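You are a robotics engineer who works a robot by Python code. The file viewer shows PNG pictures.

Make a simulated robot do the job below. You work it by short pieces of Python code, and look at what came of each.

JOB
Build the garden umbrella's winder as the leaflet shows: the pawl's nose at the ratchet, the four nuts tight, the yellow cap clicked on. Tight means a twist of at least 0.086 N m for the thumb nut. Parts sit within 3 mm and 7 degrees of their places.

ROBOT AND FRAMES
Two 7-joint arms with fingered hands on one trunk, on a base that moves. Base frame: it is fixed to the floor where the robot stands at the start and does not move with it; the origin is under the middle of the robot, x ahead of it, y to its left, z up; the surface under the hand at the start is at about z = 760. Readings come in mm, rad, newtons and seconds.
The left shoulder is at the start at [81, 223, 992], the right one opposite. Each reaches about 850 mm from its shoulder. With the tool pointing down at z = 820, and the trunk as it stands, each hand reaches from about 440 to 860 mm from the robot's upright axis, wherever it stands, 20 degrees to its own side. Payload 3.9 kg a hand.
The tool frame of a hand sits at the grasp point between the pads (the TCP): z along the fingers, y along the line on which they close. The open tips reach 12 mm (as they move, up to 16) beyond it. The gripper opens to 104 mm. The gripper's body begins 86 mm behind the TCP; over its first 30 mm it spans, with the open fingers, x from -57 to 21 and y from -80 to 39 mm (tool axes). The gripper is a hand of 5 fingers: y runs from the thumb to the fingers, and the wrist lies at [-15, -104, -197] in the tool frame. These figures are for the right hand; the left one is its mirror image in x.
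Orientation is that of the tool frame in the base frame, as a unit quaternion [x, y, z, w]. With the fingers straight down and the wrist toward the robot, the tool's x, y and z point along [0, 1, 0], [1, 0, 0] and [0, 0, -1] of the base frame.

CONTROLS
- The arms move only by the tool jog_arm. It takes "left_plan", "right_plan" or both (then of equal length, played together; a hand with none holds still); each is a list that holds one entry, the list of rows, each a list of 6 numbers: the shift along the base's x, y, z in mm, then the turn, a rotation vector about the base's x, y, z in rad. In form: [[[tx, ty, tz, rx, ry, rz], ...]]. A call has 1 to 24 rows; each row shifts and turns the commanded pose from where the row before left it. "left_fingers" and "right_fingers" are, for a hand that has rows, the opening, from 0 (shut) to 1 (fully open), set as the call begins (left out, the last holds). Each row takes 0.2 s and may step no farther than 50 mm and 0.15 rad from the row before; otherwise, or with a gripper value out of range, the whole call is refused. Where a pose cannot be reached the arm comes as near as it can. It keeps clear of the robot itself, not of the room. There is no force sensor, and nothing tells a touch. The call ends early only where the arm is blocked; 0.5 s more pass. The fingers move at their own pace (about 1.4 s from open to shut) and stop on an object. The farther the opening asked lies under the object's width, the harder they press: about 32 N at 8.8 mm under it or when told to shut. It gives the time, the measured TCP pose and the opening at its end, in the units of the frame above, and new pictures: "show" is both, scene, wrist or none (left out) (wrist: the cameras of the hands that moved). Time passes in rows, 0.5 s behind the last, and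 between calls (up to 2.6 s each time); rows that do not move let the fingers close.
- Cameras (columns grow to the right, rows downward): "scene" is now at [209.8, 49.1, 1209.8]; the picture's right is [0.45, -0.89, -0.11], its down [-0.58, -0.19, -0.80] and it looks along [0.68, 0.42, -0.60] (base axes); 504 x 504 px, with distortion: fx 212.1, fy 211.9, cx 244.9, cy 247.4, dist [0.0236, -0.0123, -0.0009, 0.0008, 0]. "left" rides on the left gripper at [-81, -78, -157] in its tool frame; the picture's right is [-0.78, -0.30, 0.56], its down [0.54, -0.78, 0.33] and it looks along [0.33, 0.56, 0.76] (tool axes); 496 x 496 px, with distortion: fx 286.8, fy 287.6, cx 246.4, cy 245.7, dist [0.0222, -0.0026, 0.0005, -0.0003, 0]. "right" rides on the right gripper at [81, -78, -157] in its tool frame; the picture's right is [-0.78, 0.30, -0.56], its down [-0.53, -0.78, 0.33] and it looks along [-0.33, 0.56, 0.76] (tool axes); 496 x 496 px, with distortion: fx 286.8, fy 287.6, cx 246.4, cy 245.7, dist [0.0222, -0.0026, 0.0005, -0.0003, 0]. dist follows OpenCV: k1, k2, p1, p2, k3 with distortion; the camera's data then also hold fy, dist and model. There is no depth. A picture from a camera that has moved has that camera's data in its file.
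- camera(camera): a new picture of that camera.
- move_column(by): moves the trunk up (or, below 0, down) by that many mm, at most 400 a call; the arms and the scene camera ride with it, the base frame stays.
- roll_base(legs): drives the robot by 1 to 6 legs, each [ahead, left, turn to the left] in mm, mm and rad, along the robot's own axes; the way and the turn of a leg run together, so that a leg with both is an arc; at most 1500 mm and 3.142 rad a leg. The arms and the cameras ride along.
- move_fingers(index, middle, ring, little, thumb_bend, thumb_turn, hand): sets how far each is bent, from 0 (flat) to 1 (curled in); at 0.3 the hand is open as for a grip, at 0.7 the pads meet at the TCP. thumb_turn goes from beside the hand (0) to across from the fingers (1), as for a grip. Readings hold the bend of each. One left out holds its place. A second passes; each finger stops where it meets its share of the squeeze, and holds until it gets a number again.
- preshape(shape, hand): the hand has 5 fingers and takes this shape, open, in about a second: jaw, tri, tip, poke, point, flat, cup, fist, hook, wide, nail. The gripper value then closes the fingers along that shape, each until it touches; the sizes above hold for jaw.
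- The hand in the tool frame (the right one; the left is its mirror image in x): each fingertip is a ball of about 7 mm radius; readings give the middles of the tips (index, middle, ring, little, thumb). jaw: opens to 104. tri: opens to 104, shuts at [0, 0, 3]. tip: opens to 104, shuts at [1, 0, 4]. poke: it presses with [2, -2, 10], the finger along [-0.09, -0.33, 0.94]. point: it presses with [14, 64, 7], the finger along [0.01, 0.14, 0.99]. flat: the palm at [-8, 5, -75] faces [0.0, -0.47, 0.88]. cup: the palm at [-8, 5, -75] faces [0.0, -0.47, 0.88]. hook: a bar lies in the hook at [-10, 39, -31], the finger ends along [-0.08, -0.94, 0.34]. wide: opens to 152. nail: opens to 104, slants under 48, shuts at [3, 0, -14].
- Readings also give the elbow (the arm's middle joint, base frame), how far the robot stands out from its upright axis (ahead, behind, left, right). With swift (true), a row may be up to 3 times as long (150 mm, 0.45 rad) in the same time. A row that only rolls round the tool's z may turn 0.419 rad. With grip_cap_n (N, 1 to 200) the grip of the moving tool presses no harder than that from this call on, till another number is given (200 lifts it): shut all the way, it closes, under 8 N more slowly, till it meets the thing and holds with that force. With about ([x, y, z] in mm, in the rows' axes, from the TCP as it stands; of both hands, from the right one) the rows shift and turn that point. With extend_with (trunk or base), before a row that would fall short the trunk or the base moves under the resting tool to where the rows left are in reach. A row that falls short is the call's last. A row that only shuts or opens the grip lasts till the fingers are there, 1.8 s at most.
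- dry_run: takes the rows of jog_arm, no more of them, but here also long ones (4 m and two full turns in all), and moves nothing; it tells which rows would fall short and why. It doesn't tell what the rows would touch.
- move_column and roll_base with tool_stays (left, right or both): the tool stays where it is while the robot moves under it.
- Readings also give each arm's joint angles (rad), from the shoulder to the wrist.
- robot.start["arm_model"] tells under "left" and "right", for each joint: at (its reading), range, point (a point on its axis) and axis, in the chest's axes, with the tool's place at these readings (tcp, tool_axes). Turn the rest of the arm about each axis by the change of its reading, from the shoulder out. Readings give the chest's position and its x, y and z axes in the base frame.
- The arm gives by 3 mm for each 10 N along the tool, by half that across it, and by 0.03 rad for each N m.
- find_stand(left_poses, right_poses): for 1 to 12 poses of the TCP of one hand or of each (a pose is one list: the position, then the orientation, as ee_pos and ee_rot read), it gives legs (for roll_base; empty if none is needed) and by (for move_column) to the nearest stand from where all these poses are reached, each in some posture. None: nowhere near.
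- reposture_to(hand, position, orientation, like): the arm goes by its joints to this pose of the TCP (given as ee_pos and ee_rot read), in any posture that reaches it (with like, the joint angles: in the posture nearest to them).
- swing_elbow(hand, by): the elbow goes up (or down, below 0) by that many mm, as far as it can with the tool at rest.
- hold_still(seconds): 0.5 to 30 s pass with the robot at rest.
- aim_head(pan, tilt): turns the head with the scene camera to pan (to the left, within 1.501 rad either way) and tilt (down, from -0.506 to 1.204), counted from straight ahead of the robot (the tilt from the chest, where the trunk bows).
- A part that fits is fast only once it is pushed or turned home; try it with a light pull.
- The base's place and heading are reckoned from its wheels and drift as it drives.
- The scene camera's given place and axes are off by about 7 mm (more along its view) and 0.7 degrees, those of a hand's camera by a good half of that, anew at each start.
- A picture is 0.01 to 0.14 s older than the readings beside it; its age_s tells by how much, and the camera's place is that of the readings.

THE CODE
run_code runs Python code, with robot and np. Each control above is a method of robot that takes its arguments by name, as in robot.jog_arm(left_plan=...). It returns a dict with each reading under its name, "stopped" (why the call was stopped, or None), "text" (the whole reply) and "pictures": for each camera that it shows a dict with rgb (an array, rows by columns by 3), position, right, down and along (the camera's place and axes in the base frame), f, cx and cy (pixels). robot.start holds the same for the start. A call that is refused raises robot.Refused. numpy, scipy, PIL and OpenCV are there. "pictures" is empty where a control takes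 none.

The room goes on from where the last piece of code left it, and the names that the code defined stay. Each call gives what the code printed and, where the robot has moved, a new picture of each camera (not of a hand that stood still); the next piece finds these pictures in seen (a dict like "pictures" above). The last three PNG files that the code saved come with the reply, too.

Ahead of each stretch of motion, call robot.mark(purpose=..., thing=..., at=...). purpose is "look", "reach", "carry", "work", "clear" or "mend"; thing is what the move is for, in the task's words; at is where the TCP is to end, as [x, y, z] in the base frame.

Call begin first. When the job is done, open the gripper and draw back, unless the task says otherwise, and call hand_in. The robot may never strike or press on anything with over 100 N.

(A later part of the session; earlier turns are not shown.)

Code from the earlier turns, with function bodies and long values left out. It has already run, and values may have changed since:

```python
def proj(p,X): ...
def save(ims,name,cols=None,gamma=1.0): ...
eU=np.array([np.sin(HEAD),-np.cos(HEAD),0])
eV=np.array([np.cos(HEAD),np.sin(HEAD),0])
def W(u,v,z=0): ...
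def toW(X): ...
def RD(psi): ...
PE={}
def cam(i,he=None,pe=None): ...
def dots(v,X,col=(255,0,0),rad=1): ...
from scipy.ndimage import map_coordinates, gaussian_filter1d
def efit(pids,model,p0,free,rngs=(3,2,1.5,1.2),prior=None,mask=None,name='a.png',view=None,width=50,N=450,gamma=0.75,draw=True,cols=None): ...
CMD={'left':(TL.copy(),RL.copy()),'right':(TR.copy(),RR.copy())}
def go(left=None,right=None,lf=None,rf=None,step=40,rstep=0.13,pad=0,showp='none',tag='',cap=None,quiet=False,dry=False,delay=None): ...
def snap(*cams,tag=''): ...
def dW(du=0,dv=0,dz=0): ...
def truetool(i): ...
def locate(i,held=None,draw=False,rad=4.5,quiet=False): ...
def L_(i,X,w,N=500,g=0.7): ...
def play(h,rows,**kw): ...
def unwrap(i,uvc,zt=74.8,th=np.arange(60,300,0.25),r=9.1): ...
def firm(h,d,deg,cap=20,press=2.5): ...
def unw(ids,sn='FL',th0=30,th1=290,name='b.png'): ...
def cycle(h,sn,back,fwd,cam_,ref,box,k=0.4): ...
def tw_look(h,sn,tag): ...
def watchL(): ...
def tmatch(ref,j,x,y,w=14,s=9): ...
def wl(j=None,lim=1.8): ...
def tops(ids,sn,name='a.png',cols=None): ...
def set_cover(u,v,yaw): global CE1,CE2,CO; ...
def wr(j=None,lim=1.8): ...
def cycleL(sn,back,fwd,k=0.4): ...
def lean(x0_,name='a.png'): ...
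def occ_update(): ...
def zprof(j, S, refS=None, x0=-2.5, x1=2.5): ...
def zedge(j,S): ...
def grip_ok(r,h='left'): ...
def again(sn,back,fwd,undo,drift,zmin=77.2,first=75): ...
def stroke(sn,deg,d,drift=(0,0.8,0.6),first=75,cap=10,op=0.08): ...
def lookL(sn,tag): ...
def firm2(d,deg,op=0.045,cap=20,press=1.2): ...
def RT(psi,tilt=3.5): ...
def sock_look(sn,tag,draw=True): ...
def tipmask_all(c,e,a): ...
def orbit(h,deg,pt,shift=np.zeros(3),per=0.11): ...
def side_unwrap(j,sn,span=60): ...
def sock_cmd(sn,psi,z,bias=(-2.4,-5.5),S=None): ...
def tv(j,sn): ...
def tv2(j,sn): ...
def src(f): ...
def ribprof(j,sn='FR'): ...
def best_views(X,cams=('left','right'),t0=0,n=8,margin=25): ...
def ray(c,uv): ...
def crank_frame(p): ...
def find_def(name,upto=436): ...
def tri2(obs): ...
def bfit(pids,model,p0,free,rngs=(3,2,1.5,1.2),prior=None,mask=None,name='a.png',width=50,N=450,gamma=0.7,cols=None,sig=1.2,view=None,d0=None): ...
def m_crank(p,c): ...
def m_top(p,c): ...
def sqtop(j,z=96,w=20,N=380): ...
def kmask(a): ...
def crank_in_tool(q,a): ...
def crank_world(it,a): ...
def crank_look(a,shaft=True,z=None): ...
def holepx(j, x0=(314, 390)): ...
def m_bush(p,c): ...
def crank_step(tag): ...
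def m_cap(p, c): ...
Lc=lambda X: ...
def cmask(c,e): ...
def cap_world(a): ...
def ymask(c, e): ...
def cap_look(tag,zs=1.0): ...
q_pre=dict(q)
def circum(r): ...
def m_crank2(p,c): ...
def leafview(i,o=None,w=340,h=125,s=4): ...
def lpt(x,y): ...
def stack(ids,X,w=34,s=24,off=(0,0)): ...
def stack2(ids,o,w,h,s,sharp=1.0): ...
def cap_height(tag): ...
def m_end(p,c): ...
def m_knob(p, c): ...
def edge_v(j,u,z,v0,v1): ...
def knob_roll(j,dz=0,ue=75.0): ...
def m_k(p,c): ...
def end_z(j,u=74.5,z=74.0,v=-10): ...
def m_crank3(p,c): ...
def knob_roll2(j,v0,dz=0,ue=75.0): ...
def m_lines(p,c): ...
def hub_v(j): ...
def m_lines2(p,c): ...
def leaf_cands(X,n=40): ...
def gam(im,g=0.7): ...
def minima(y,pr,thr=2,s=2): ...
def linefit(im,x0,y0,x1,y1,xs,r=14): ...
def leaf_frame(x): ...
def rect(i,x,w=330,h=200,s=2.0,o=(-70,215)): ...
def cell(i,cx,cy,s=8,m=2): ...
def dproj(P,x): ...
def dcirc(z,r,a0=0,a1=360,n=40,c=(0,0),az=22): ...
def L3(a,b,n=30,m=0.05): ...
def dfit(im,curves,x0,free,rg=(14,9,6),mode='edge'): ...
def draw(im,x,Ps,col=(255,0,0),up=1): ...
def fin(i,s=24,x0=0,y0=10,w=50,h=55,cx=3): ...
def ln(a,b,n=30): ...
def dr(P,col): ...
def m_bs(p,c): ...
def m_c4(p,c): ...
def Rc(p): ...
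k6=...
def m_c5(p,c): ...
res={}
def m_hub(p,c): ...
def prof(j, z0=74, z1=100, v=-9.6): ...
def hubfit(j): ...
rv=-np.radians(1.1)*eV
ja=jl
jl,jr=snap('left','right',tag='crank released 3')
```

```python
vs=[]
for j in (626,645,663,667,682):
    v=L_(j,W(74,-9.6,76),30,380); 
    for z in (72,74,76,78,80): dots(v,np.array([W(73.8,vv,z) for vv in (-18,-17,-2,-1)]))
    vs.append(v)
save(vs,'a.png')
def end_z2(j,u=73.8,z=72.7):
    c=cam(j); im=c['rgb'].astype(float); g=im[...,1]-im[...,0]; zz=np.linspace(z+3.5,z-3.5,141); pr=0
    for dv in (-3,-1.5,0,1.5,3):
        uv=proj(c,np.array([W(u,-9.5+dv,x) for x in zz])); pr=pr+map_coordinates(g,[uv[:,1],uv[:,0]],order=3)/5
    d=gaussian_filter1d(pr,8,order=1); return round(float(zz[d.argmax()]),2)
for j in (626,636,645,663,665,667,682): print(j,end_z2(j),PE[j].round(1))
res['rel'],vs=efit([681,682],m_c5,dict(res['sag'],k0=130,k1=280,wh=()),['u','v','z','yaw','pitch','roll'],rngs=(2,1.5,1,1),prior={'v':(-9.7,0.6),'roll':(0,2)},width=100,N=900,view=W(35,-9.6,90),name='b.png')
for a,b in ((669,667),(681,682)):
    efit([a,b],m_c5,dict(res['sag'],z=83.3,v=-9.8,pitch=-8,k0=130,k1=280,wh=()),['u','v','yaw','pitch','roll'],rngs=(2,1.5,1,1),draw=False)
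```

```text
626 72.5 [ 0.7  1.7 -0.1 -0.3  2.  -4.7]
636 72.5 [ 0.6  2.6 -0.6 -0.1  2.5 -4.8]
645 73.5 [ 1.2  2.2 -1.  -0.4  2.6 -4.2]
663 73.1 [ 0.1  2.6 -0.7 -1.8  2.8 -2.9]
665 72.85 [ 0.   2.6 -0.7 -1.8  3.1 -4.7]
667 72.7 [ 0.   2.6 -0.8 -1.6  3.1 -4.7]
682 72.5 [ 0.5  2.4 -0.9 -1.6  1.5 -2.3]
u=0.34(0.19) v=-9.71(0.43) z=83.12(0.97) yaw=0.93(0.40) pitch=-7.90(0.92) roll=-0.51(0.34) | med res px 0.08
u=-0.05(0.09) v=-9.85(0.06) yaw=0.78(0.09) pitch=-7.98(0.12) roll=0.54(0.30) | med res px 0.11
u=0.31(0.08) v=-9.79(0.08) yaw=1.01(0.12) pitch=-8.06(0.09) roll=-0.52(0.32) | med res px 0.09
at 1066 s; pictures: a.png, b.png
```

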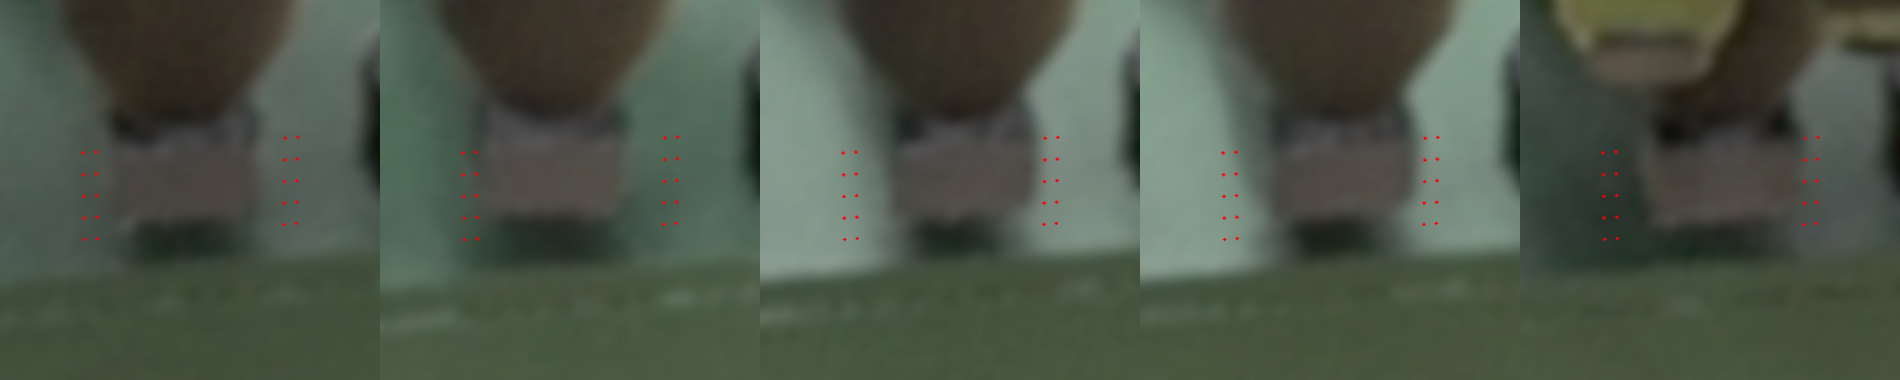

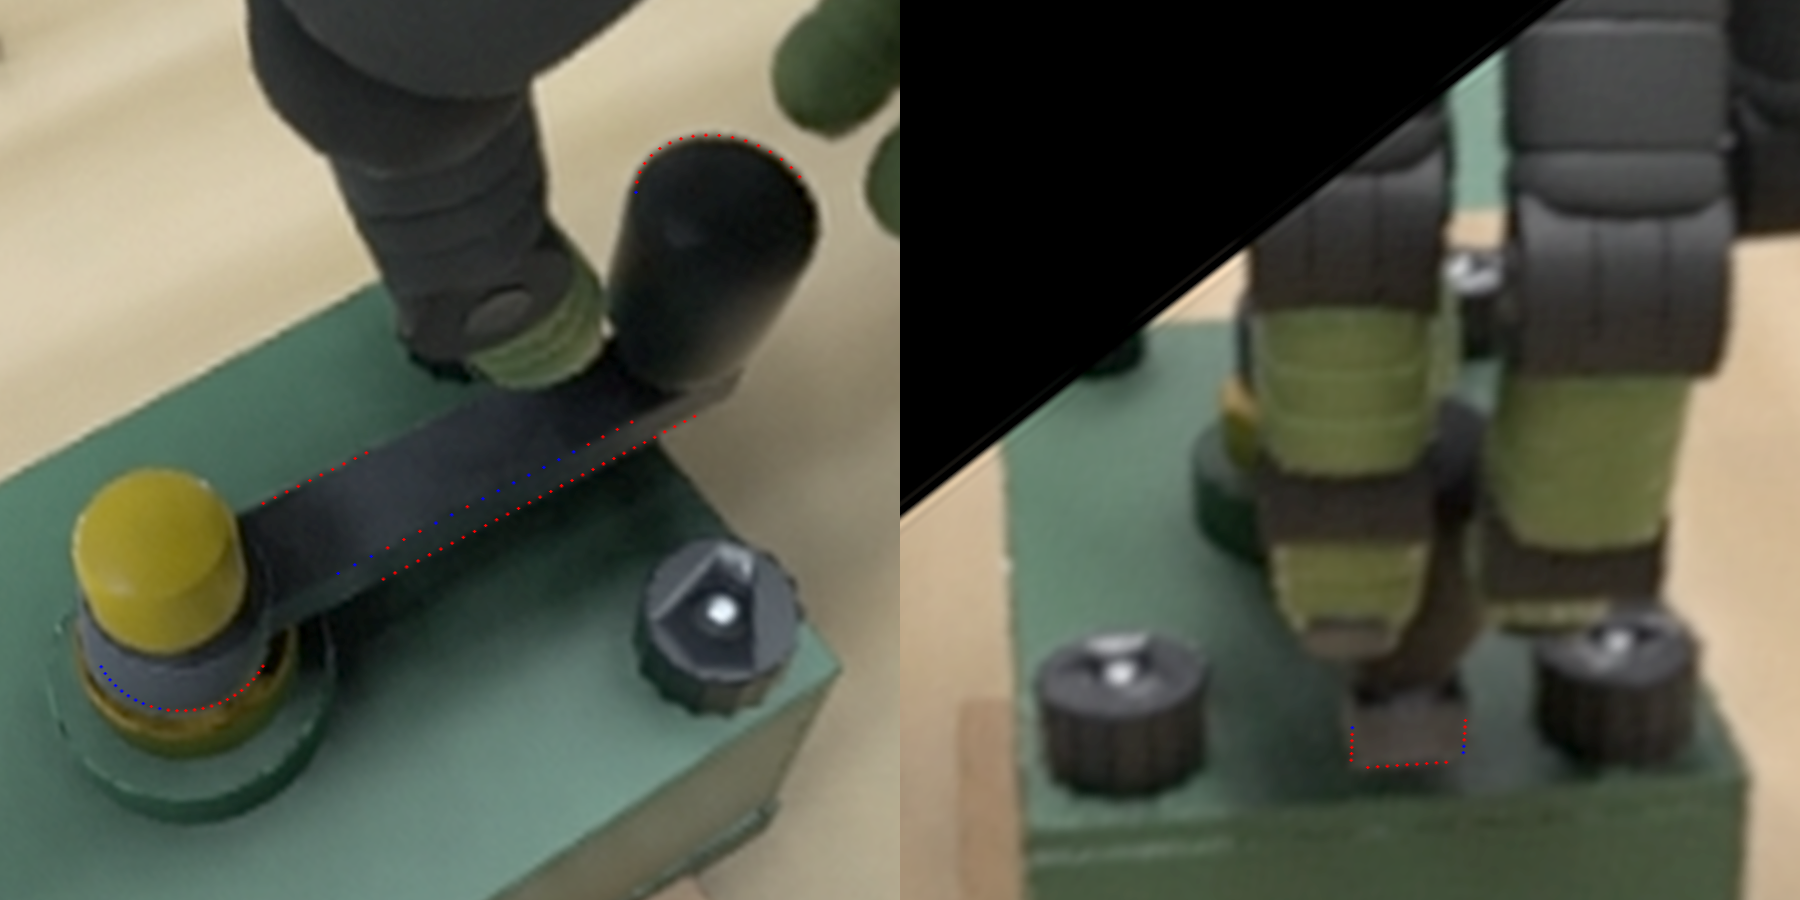

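```python
Tc0,Rc0=CMD['left']
pts=[(Tc0+dW(0,0,30),Rc0),(Tc0+dW(-15,-45,48),RD(-75)),(W(-20,-170,150),RD(-35))]
robot.mark(purpose='clear',thing='crank',at=[float(x) for x in pts[-1][0]])
r=go(left=pts,lf=0.6,step=35)
jl,jr,js=snap('left','right','scene',tag='final'); locate(jl); locate(jr,quiet=True); wr(jr)
print('end z',end_z2(jr))
qk,_=efit([jl],m_cap,dict(q_pre,v=-9.6),['u','z','r'],rngs=(2,1.5,1),draw=False)
save([L_(jl,W(10,-10,65),180,950),L_(jr,W(10,-10,70),170,950)],'a.png')
```

```text
left t 1069.0 W [ -23.5 -178.3  147.1] psi -35.2 tilt 0.2 w 61.7 q [2.272, 0.635, -1.553, 2.276, 1.452, -1.236, 1.131] stopped None
   err(meas-cmd) uvz [-3.5 -8.3 -2.9] rot mrad [-2.  3. -4.] tips [[-8.5, 38.1, 4.0], [9.1, 37.5, 3.6], [-0.3, -38.8, 3.3]]
pic 683 left final
pic 684 right final
pic 685 scene final
locate 683 left [ 0.1  1.5 -0.7  1.2 -0.3 -0. ] n 61 score 0.74 med px 0.09
  winder px [-0.25  0.  ] [-0.75  0.25] [0.   0.25] ref [-0.25  1.  ]
end z 72.9
u=-2.40(0.25) z=95.77(0.36) r=8.16(0.37) | med res px 0.13
at 1069 s; pictures: scene, left, a.png
```

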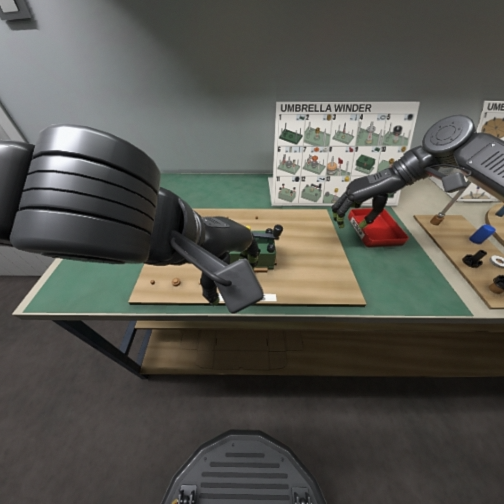

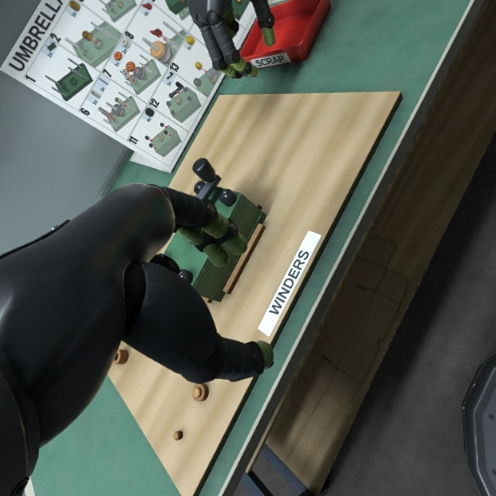

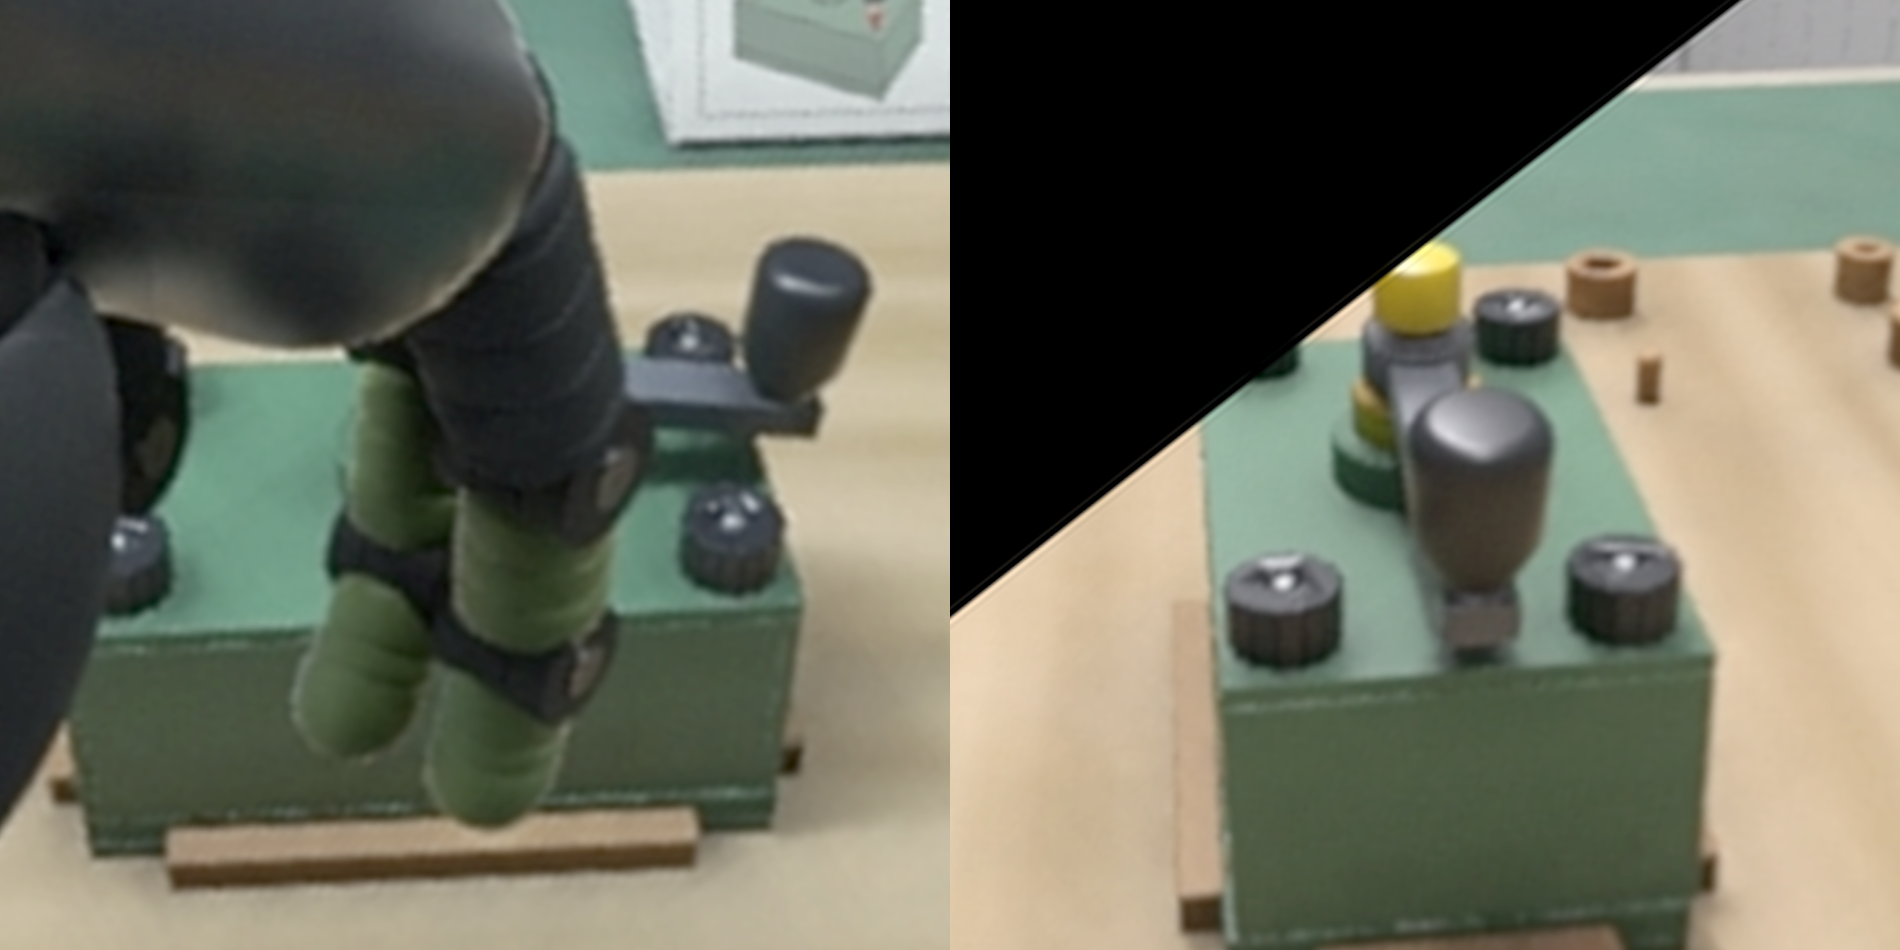

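Request:
hand_in()

```text
Handed in.
```

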